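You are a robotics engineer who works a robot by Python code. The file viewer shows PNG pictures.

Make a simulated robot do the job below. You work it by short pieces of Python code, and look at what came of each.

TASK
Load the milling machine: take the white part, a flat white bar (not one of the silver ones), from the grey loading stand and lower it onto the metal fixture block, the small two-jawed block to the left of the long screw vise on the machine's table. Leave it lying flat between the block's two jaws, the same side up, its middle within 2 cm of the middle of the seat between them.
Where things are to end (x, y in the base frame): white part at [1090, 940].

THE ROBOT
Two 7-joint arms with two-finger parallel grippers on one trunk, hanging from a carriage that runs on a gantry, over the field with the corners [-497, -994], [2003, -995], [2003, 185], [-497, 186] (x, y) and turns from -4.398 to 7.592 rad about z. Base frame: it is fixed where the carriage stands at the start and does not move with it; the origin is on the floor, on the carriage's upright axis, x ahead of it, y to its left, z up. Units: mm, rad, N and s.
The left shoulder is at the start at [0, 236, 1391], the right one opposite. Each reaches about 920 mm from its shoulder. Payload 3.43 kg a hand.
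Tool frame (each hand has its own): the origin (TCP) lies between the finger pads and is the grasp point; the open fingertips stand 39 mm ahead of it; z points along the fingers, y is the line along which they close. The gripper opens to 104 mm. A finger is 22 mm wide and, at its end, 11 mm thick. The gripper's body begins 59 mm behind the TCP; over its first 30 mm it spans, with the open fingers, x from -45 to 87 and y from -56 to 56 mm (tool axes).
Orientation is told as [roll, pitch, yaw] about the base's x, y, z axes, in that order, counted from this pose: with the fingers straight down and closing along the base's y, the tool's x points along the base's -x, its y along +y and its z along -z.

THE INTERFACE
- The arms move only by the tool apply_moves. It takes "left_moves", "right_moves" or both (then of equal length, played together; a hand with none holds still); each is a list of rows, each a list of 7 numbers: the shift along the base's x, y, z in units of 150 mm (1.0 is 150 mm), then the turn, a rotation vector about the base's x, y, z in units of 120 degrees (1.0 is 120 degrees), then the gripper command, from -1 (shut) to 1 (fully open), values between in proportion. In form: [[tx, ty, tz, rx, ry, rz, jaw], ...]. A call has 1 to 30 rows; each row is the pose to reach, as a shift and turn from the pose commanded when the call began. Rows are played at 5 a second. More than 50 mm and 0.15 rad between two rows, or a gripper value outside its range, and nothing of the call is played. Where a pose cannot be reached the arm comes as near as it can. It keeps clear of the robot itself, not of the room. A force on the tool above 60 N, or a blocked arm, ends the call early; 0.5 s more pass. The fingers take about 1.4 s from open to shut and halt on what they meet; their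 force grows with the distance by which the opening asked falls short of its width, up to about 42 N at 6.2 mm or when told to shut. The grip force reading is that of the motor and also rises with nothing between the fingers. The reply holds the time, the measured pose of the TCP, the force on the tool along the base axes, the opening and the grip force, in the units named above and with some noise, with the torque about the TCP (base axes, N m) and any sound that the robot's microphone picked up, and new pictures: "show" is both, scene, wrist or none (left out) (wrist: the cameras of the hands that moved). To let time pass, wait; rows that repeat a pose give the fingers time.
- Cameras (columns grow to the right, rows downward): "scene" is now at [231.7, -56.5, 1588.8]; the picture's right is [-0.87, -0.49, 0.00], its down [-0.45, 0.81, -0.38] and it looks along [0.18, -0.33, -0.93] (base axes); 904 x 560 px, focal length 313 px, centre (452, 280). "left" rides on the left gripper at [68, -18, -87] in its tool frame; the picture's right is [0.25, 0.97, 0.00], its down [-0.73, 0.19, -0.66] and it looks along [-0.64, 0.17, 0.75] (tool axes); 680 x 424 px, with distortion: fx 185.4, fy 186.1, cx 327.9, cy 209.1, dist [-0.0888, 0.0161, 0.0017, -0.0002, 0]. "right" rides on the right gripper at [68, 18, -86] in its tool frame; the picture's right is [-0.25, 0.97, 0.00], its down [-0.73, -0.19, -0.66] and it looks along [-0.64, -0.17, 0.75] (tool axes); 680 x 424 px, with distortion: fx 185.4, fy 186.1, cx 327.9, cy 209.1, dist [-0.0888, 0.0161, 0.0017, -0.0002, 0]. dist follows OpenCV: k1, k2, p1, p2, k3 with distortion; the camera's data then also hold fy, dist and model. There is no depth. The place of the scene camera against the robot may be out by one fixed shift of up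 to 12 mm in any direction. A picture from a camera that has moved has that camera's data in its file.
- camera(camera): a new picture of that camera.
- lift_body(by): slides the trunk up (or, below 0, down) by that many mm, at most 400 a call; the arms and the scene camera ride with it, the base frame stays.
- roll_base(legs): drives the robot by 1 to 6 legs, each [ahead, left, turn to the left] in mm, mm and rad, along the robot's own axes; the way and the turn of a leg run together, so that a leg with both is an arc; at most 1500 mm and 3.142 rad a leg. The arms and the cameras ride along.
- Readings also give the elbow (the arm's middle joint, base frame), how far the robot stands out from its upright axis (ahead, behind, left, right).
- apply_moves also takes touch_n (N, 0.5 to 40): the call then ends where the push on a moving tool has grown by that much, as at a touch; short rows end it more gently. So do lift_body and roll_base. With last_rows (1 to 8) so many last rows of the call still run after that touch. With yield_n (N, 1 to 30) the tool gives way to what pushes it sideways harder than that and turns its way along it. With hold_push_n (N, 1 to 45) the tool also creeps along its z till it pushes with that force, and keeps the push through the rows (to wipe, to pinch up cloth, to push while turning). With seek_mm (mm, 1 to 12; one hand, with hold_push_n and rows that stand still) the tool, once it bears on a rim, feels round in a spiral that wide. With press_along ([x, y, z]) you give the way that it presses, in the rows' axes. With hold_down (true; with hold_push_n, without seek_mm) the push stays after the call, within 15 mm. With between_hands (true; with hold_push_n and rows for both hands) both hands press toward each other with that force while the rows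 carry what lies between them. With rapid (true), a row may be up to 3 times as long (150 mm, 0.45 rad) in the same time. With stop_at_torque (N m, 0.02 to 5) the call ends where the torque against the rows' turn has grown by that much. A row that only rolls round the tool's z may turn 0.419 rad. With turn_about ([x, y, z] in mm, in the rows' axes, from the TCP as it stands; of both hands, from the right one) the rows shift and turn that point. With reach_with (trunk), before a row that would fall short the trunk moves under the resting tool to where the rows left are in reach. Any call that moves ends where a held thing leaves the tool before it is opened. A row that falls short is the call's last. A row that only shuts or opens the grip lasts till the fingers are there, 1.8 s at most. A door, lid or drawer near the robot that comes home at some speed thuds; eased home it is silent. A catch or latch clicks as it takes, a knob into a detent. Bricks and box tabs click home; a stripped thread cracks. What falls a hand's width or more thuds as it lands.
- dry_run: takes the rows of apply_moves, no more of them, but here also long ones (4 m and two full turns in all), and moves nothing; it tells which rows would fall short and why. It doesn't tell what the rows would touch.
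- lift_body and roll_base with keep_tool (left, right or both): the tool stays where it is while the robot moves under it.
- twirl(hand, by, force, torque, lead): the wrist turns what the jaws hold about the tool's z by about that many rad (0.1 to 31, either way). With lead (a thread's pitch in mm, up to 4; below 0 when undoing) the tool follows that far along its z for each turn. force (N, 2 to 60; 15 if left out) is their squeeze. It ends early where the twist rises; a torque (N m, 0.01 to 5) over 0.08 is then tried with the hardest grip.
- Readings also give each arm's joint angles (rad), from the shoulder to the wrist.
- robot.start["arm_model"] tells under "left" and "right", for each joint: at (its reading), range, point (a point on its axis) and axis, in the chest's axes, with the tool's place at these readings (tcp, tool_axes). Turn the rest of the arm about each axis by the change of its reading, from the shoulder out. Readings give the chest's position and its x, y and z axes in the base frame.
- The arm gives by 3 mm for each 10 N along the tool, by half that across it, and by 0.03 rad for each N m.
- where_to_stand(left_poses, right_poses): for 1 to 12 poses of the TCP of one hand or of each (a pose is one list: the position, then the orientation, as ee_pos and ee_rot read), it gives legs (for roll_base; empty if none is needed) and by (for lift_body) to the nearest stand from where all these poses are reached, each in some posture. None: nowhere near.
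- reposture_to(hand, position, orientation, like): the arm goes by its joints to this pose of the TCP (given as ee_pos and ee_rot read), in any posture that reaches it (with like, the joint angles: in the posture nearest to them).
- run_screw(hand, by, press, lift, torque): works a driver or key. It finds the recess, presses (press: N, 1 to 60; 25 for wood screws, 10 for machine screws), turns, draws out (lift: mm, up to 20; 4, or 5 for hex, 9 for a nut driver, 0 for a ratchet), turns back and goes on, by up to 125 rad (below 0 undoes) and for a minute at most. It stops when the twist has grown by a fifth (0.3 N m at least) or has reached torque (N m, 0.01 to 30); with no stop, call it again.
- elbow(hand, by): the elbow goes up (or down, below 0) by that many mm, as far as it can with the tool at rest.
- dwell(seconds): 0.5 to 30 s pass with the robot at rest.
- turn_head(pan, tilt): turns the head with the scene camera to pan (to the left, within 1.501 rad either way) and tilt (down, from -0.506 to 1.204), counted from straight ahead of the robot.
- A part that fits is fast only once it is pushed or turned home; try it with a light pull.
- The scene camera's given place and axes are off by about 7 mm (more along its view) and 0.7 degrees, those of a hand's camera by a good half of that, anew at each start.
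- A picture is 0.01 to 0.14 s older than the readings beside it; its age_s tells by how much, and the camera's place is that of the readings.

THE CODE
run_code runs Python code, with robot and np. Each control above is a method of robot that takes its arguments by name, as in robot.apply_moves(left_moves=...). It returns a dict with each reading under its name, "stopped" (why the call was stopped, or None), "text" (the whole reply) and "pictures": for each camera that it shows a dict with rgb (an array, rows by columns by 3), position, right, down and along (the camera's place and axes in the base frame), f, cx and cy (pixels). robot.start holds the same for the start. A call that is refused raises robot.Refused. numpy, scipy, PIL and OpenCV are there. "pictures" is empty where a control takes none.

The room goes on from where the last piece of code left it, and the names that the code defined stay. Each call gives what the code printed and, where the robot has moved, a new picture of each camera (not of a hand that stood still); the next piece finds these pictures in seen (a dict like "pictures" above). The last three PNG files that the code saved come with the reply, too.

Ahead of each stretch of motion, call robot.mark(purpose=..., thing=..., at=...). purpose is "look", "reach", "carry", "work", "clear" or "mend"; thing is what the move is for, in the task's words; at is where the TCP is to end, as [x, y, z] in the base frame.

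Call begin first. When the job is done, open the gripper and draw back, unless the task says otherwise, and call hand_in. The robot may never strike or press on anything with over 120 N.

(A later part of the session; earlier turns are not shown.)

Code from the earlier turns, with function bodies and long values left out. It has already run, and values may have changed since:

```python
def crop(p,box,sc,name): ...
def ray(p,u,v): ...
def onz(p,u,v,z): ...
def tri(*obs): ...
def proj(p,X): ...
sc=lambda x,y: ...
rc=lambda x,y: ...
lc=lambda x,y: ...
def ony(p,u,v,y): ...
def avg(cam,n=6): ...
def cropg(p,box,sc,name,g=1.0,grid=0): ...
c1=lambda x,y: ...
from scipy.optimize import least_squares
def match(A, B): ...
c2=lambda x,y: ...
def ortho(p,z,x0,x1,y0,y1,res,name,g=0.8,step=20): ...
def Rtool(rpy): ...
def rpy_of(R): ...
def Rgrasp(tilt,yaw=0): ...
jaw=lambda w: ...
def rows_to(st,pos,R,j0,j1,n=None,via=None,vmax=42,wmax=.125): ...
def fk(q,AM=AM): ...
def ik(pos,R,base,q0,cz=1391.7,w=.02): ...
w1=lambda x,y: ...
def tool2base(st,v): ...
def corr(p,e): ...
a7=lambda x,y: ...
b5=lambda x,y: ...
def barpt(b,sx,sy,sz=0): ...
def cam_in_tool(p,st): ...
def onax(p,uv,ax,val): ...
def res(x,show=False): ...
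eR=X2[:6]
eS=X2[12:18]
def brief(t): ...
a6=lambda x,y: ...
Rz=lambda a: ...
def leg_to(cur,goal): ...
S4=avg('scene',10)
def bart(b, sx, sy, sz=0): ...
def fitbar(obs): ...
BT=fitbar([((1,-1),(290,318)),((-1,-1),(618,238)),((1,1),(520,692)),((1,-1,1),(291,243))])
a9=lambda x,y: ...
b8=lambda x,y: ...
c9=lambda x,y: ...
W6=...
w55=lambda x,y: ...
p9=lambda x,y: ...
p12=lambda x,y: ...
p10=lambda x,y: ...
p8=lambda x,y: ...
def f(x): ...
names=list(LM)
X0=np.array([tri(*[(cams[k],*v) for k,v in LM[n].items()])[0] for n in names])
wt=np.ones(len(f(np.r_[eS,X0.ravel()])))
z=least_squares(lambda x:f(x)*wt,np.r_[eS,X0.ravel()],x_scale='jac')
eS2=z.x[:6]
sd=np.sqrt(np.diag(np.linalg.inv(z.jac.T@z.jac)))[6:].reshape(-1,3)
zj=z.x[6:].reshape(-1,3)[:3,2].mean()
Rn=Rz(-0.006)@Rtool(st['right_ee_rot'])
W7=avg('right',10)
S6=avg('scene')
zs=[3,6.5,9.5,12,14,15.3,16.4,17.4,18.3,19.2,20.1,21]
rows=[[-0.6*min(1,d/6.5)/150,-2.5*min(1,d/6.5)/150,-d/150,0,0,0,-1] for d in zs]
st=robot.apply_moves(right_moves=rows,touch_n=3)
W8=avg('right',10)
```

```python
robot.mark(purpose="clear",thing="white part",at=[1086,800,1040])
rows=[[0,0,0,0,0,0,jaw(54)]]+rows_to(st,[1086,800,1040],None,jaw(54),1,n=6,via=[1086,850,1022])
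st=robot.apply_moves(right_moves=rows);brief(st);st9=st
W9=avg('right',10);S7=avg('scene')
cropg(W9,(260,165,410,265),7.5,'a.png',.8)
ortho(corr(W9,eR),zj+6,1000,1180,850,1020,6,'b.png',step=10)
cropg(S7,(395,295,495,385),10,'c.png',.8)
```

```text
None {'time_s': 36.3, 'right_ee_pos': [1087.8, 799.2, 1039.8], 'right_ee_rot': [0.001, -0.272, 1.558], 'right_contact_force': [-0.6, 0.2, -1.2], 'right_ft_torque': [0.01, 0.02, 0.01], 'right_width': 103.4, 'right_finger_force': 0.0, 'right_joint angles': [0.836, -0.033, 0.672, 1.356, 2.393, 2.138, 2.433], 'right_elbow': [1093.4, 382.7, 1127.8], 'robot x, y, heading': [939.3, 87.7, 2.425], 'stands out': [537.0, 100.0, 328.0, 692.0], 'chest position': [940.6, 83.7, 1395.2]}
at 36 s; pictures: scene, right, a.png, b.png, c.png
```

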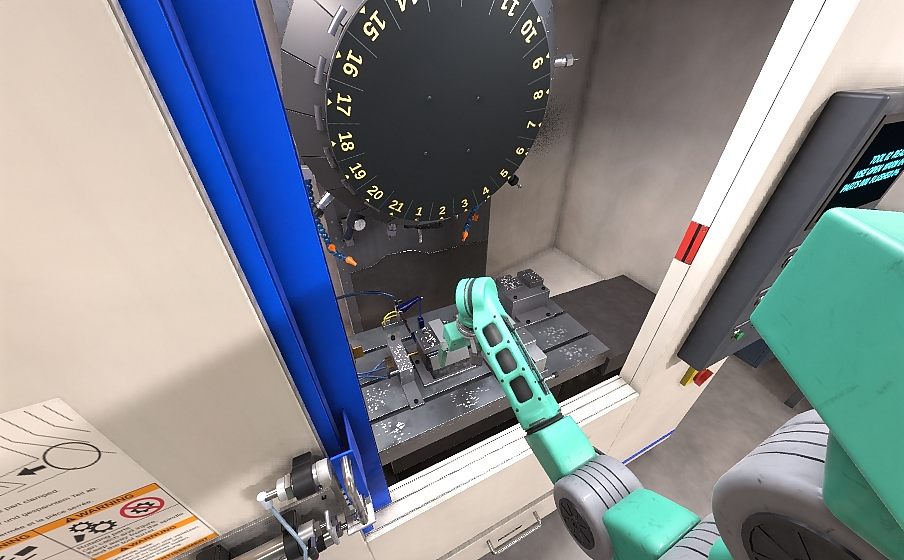

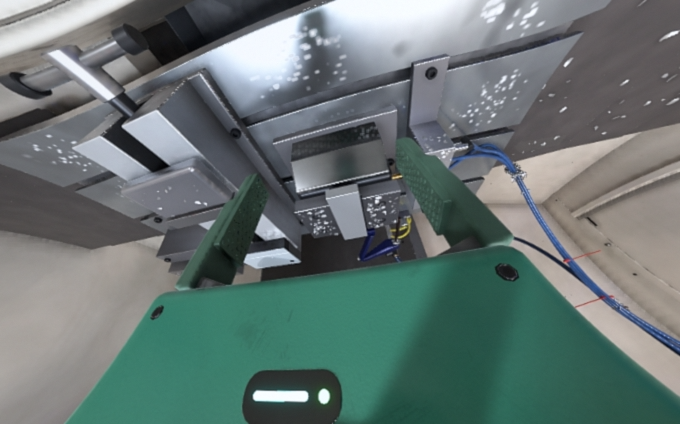

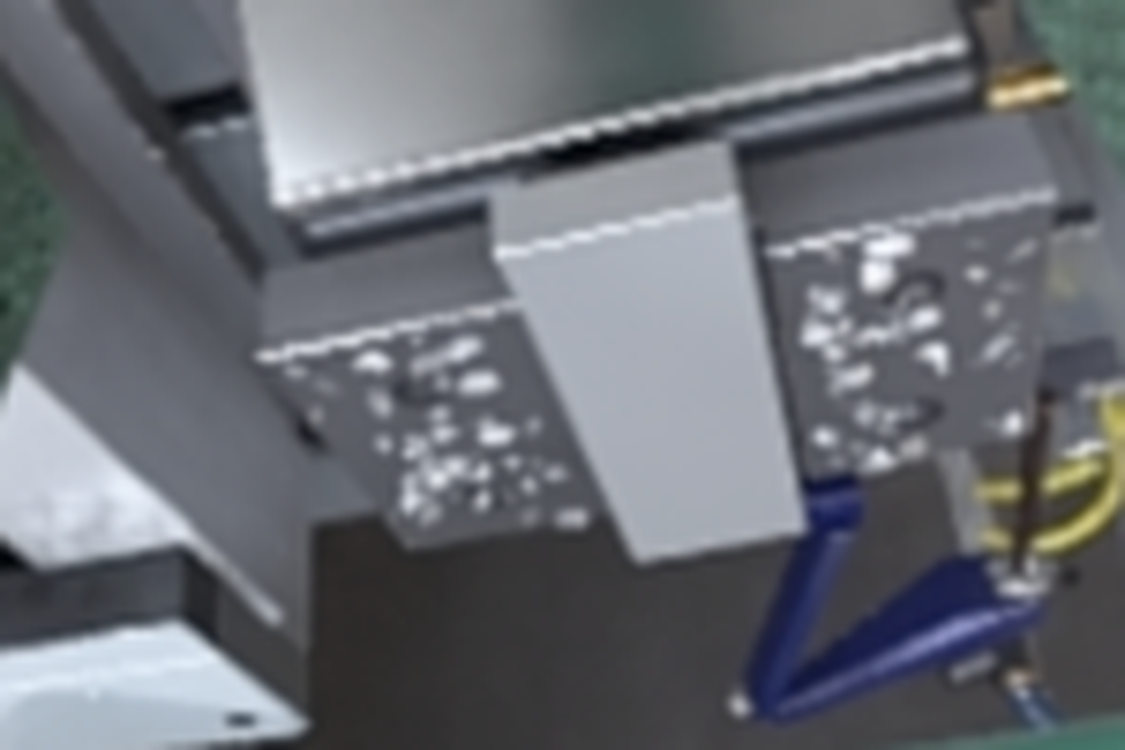

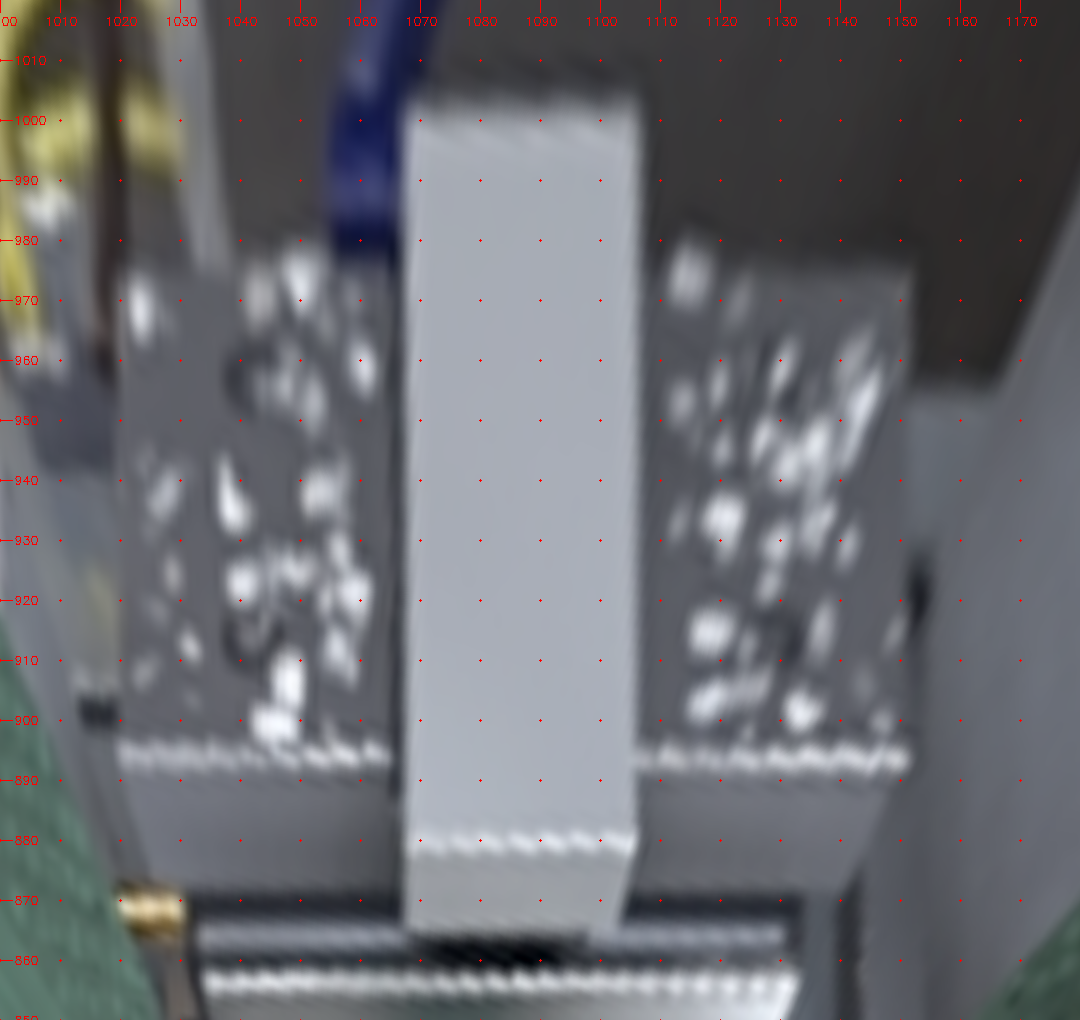

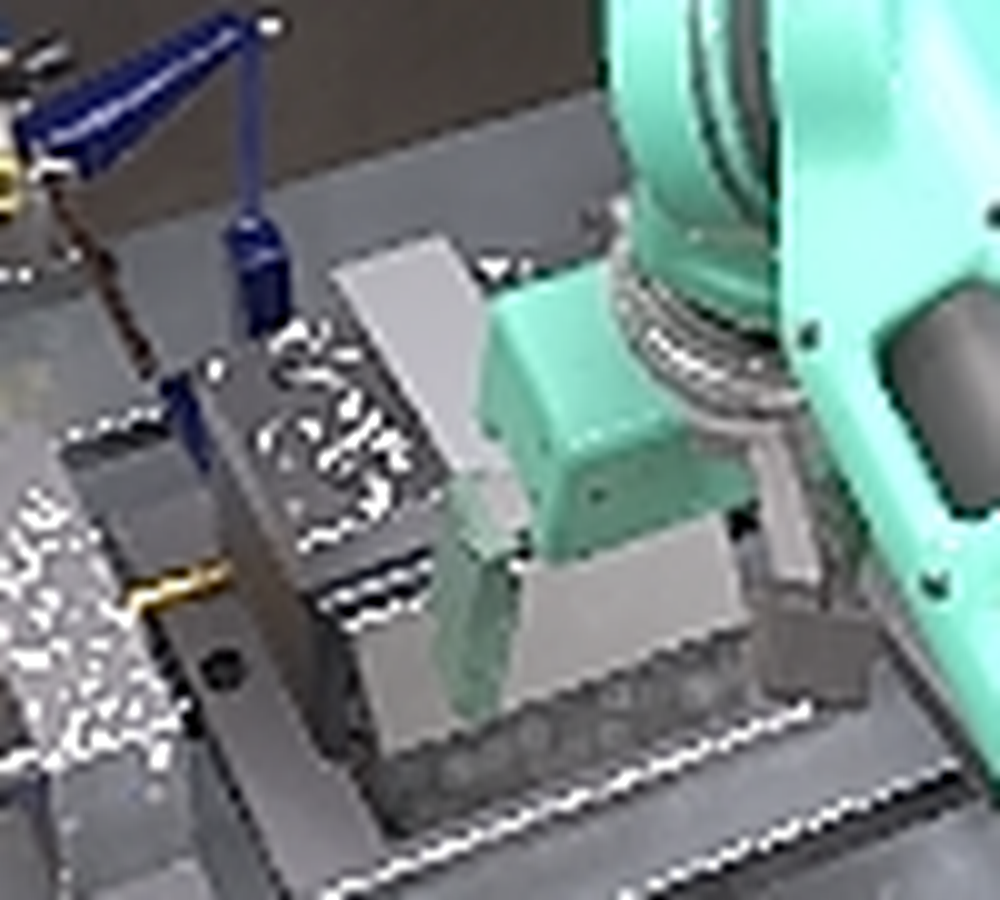

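```python
rows=rows_to(st,[1090,570,1070],None,1,1)
t=robot.dry_run(right_moves=rows)['text'];print(t)
if t.startswith('every'):
    robot.mark(purpose="clear",thing="white part",at=[1090,570,1070])
    st=robot.apply_moves(right_moves=rows);brief(st)
    S8=avg('scene')
    cropg(S8,(395,295,495,385),10,'a.png',.8)
    ortho(corr(S8,eS2),zj+6,1000,1180,850,1020,5,'b.png',step=10)
```

```text
every row is in reach
None {'time_s': 38.5, 'right_ee_pos': [1087.1, 572.1, 1071.0], 'right_ee_rot': [0.001, -0.271, 1.558], 'right_contact_force': [-0.3, -1.0, -0.1], 'right_ft_torque': [0.01, 0.02, 0.01], 'right_width': 103.4, 'right_finger_force': 0.1, 'right_joint angles': [0.819, -0.82, 0.75, 2.168, 2.283, 2.306, 2.34], 'right_elbow': [1096.1, 170.6, 1121.8], 'robot x, y, heading': [939.3, 87.7, 2.425], 'stands out': [537.0, 169.0, 328.0, 520.0], 'chest position': [940.7, 83.8, 1395.2]}
at 38 s; pictures: scene, right, a.png, b.png
```

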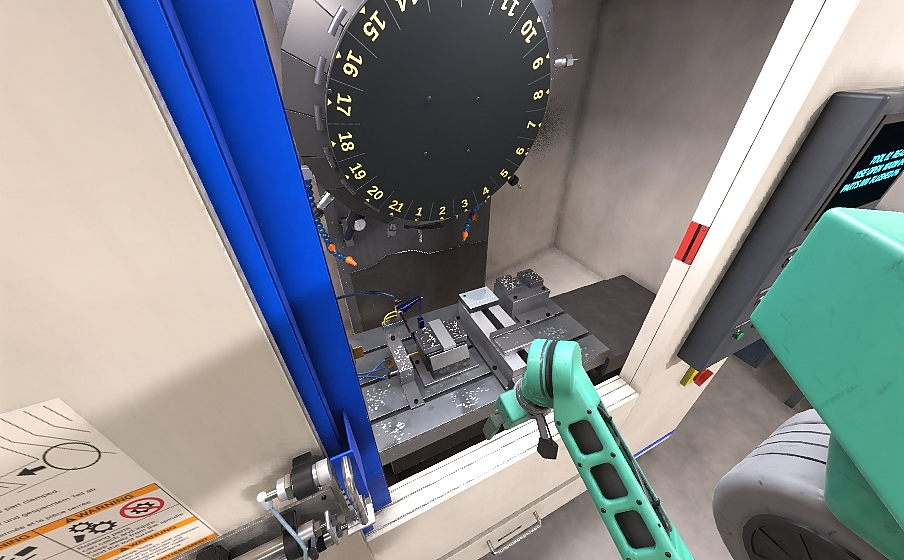

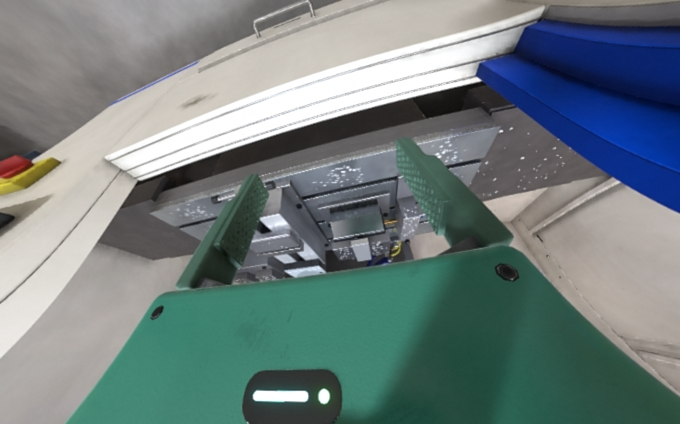

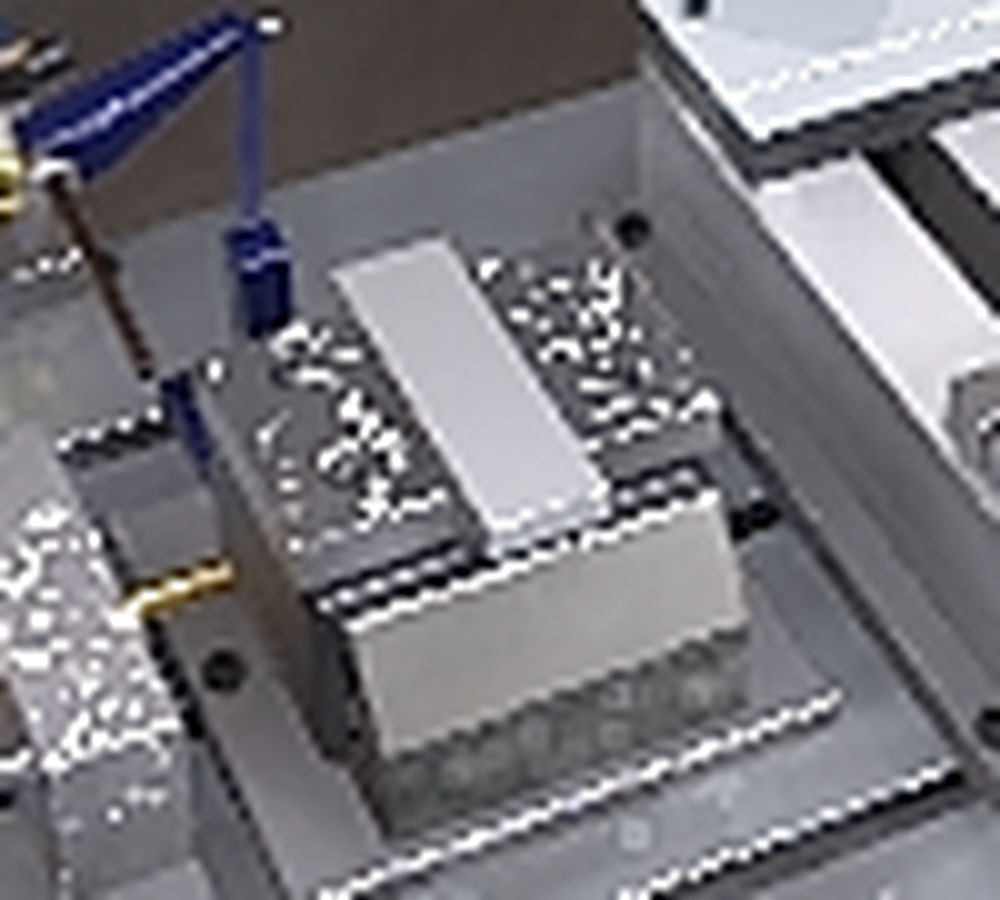

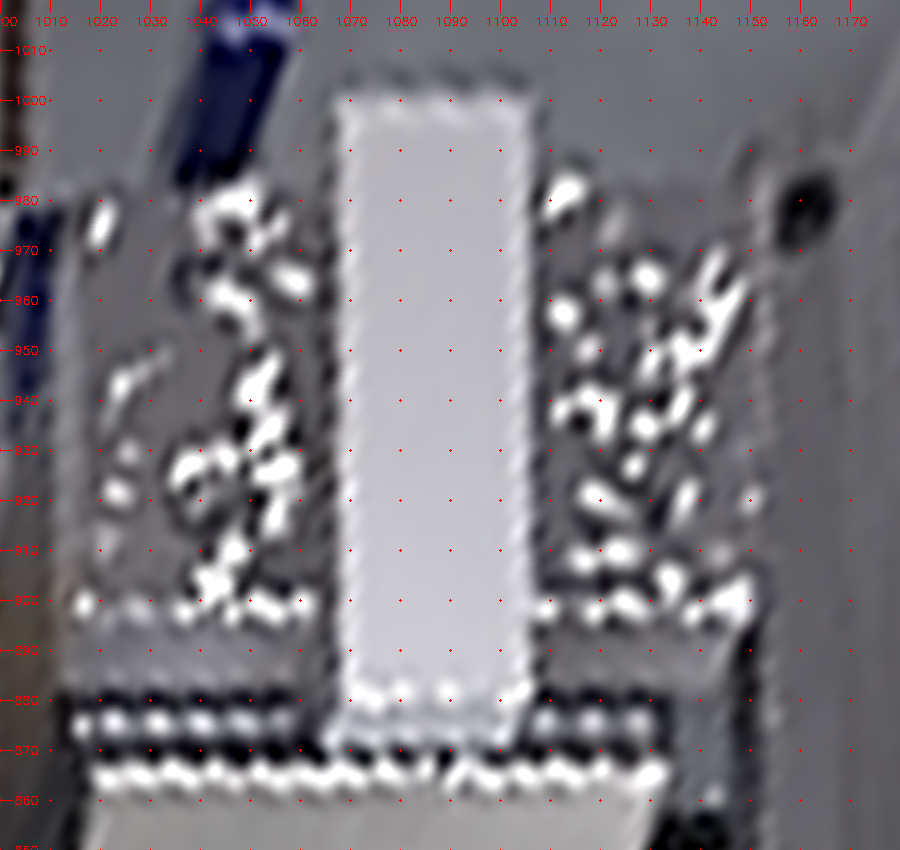

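Request:
hand_in()

```text
Handed in.
```

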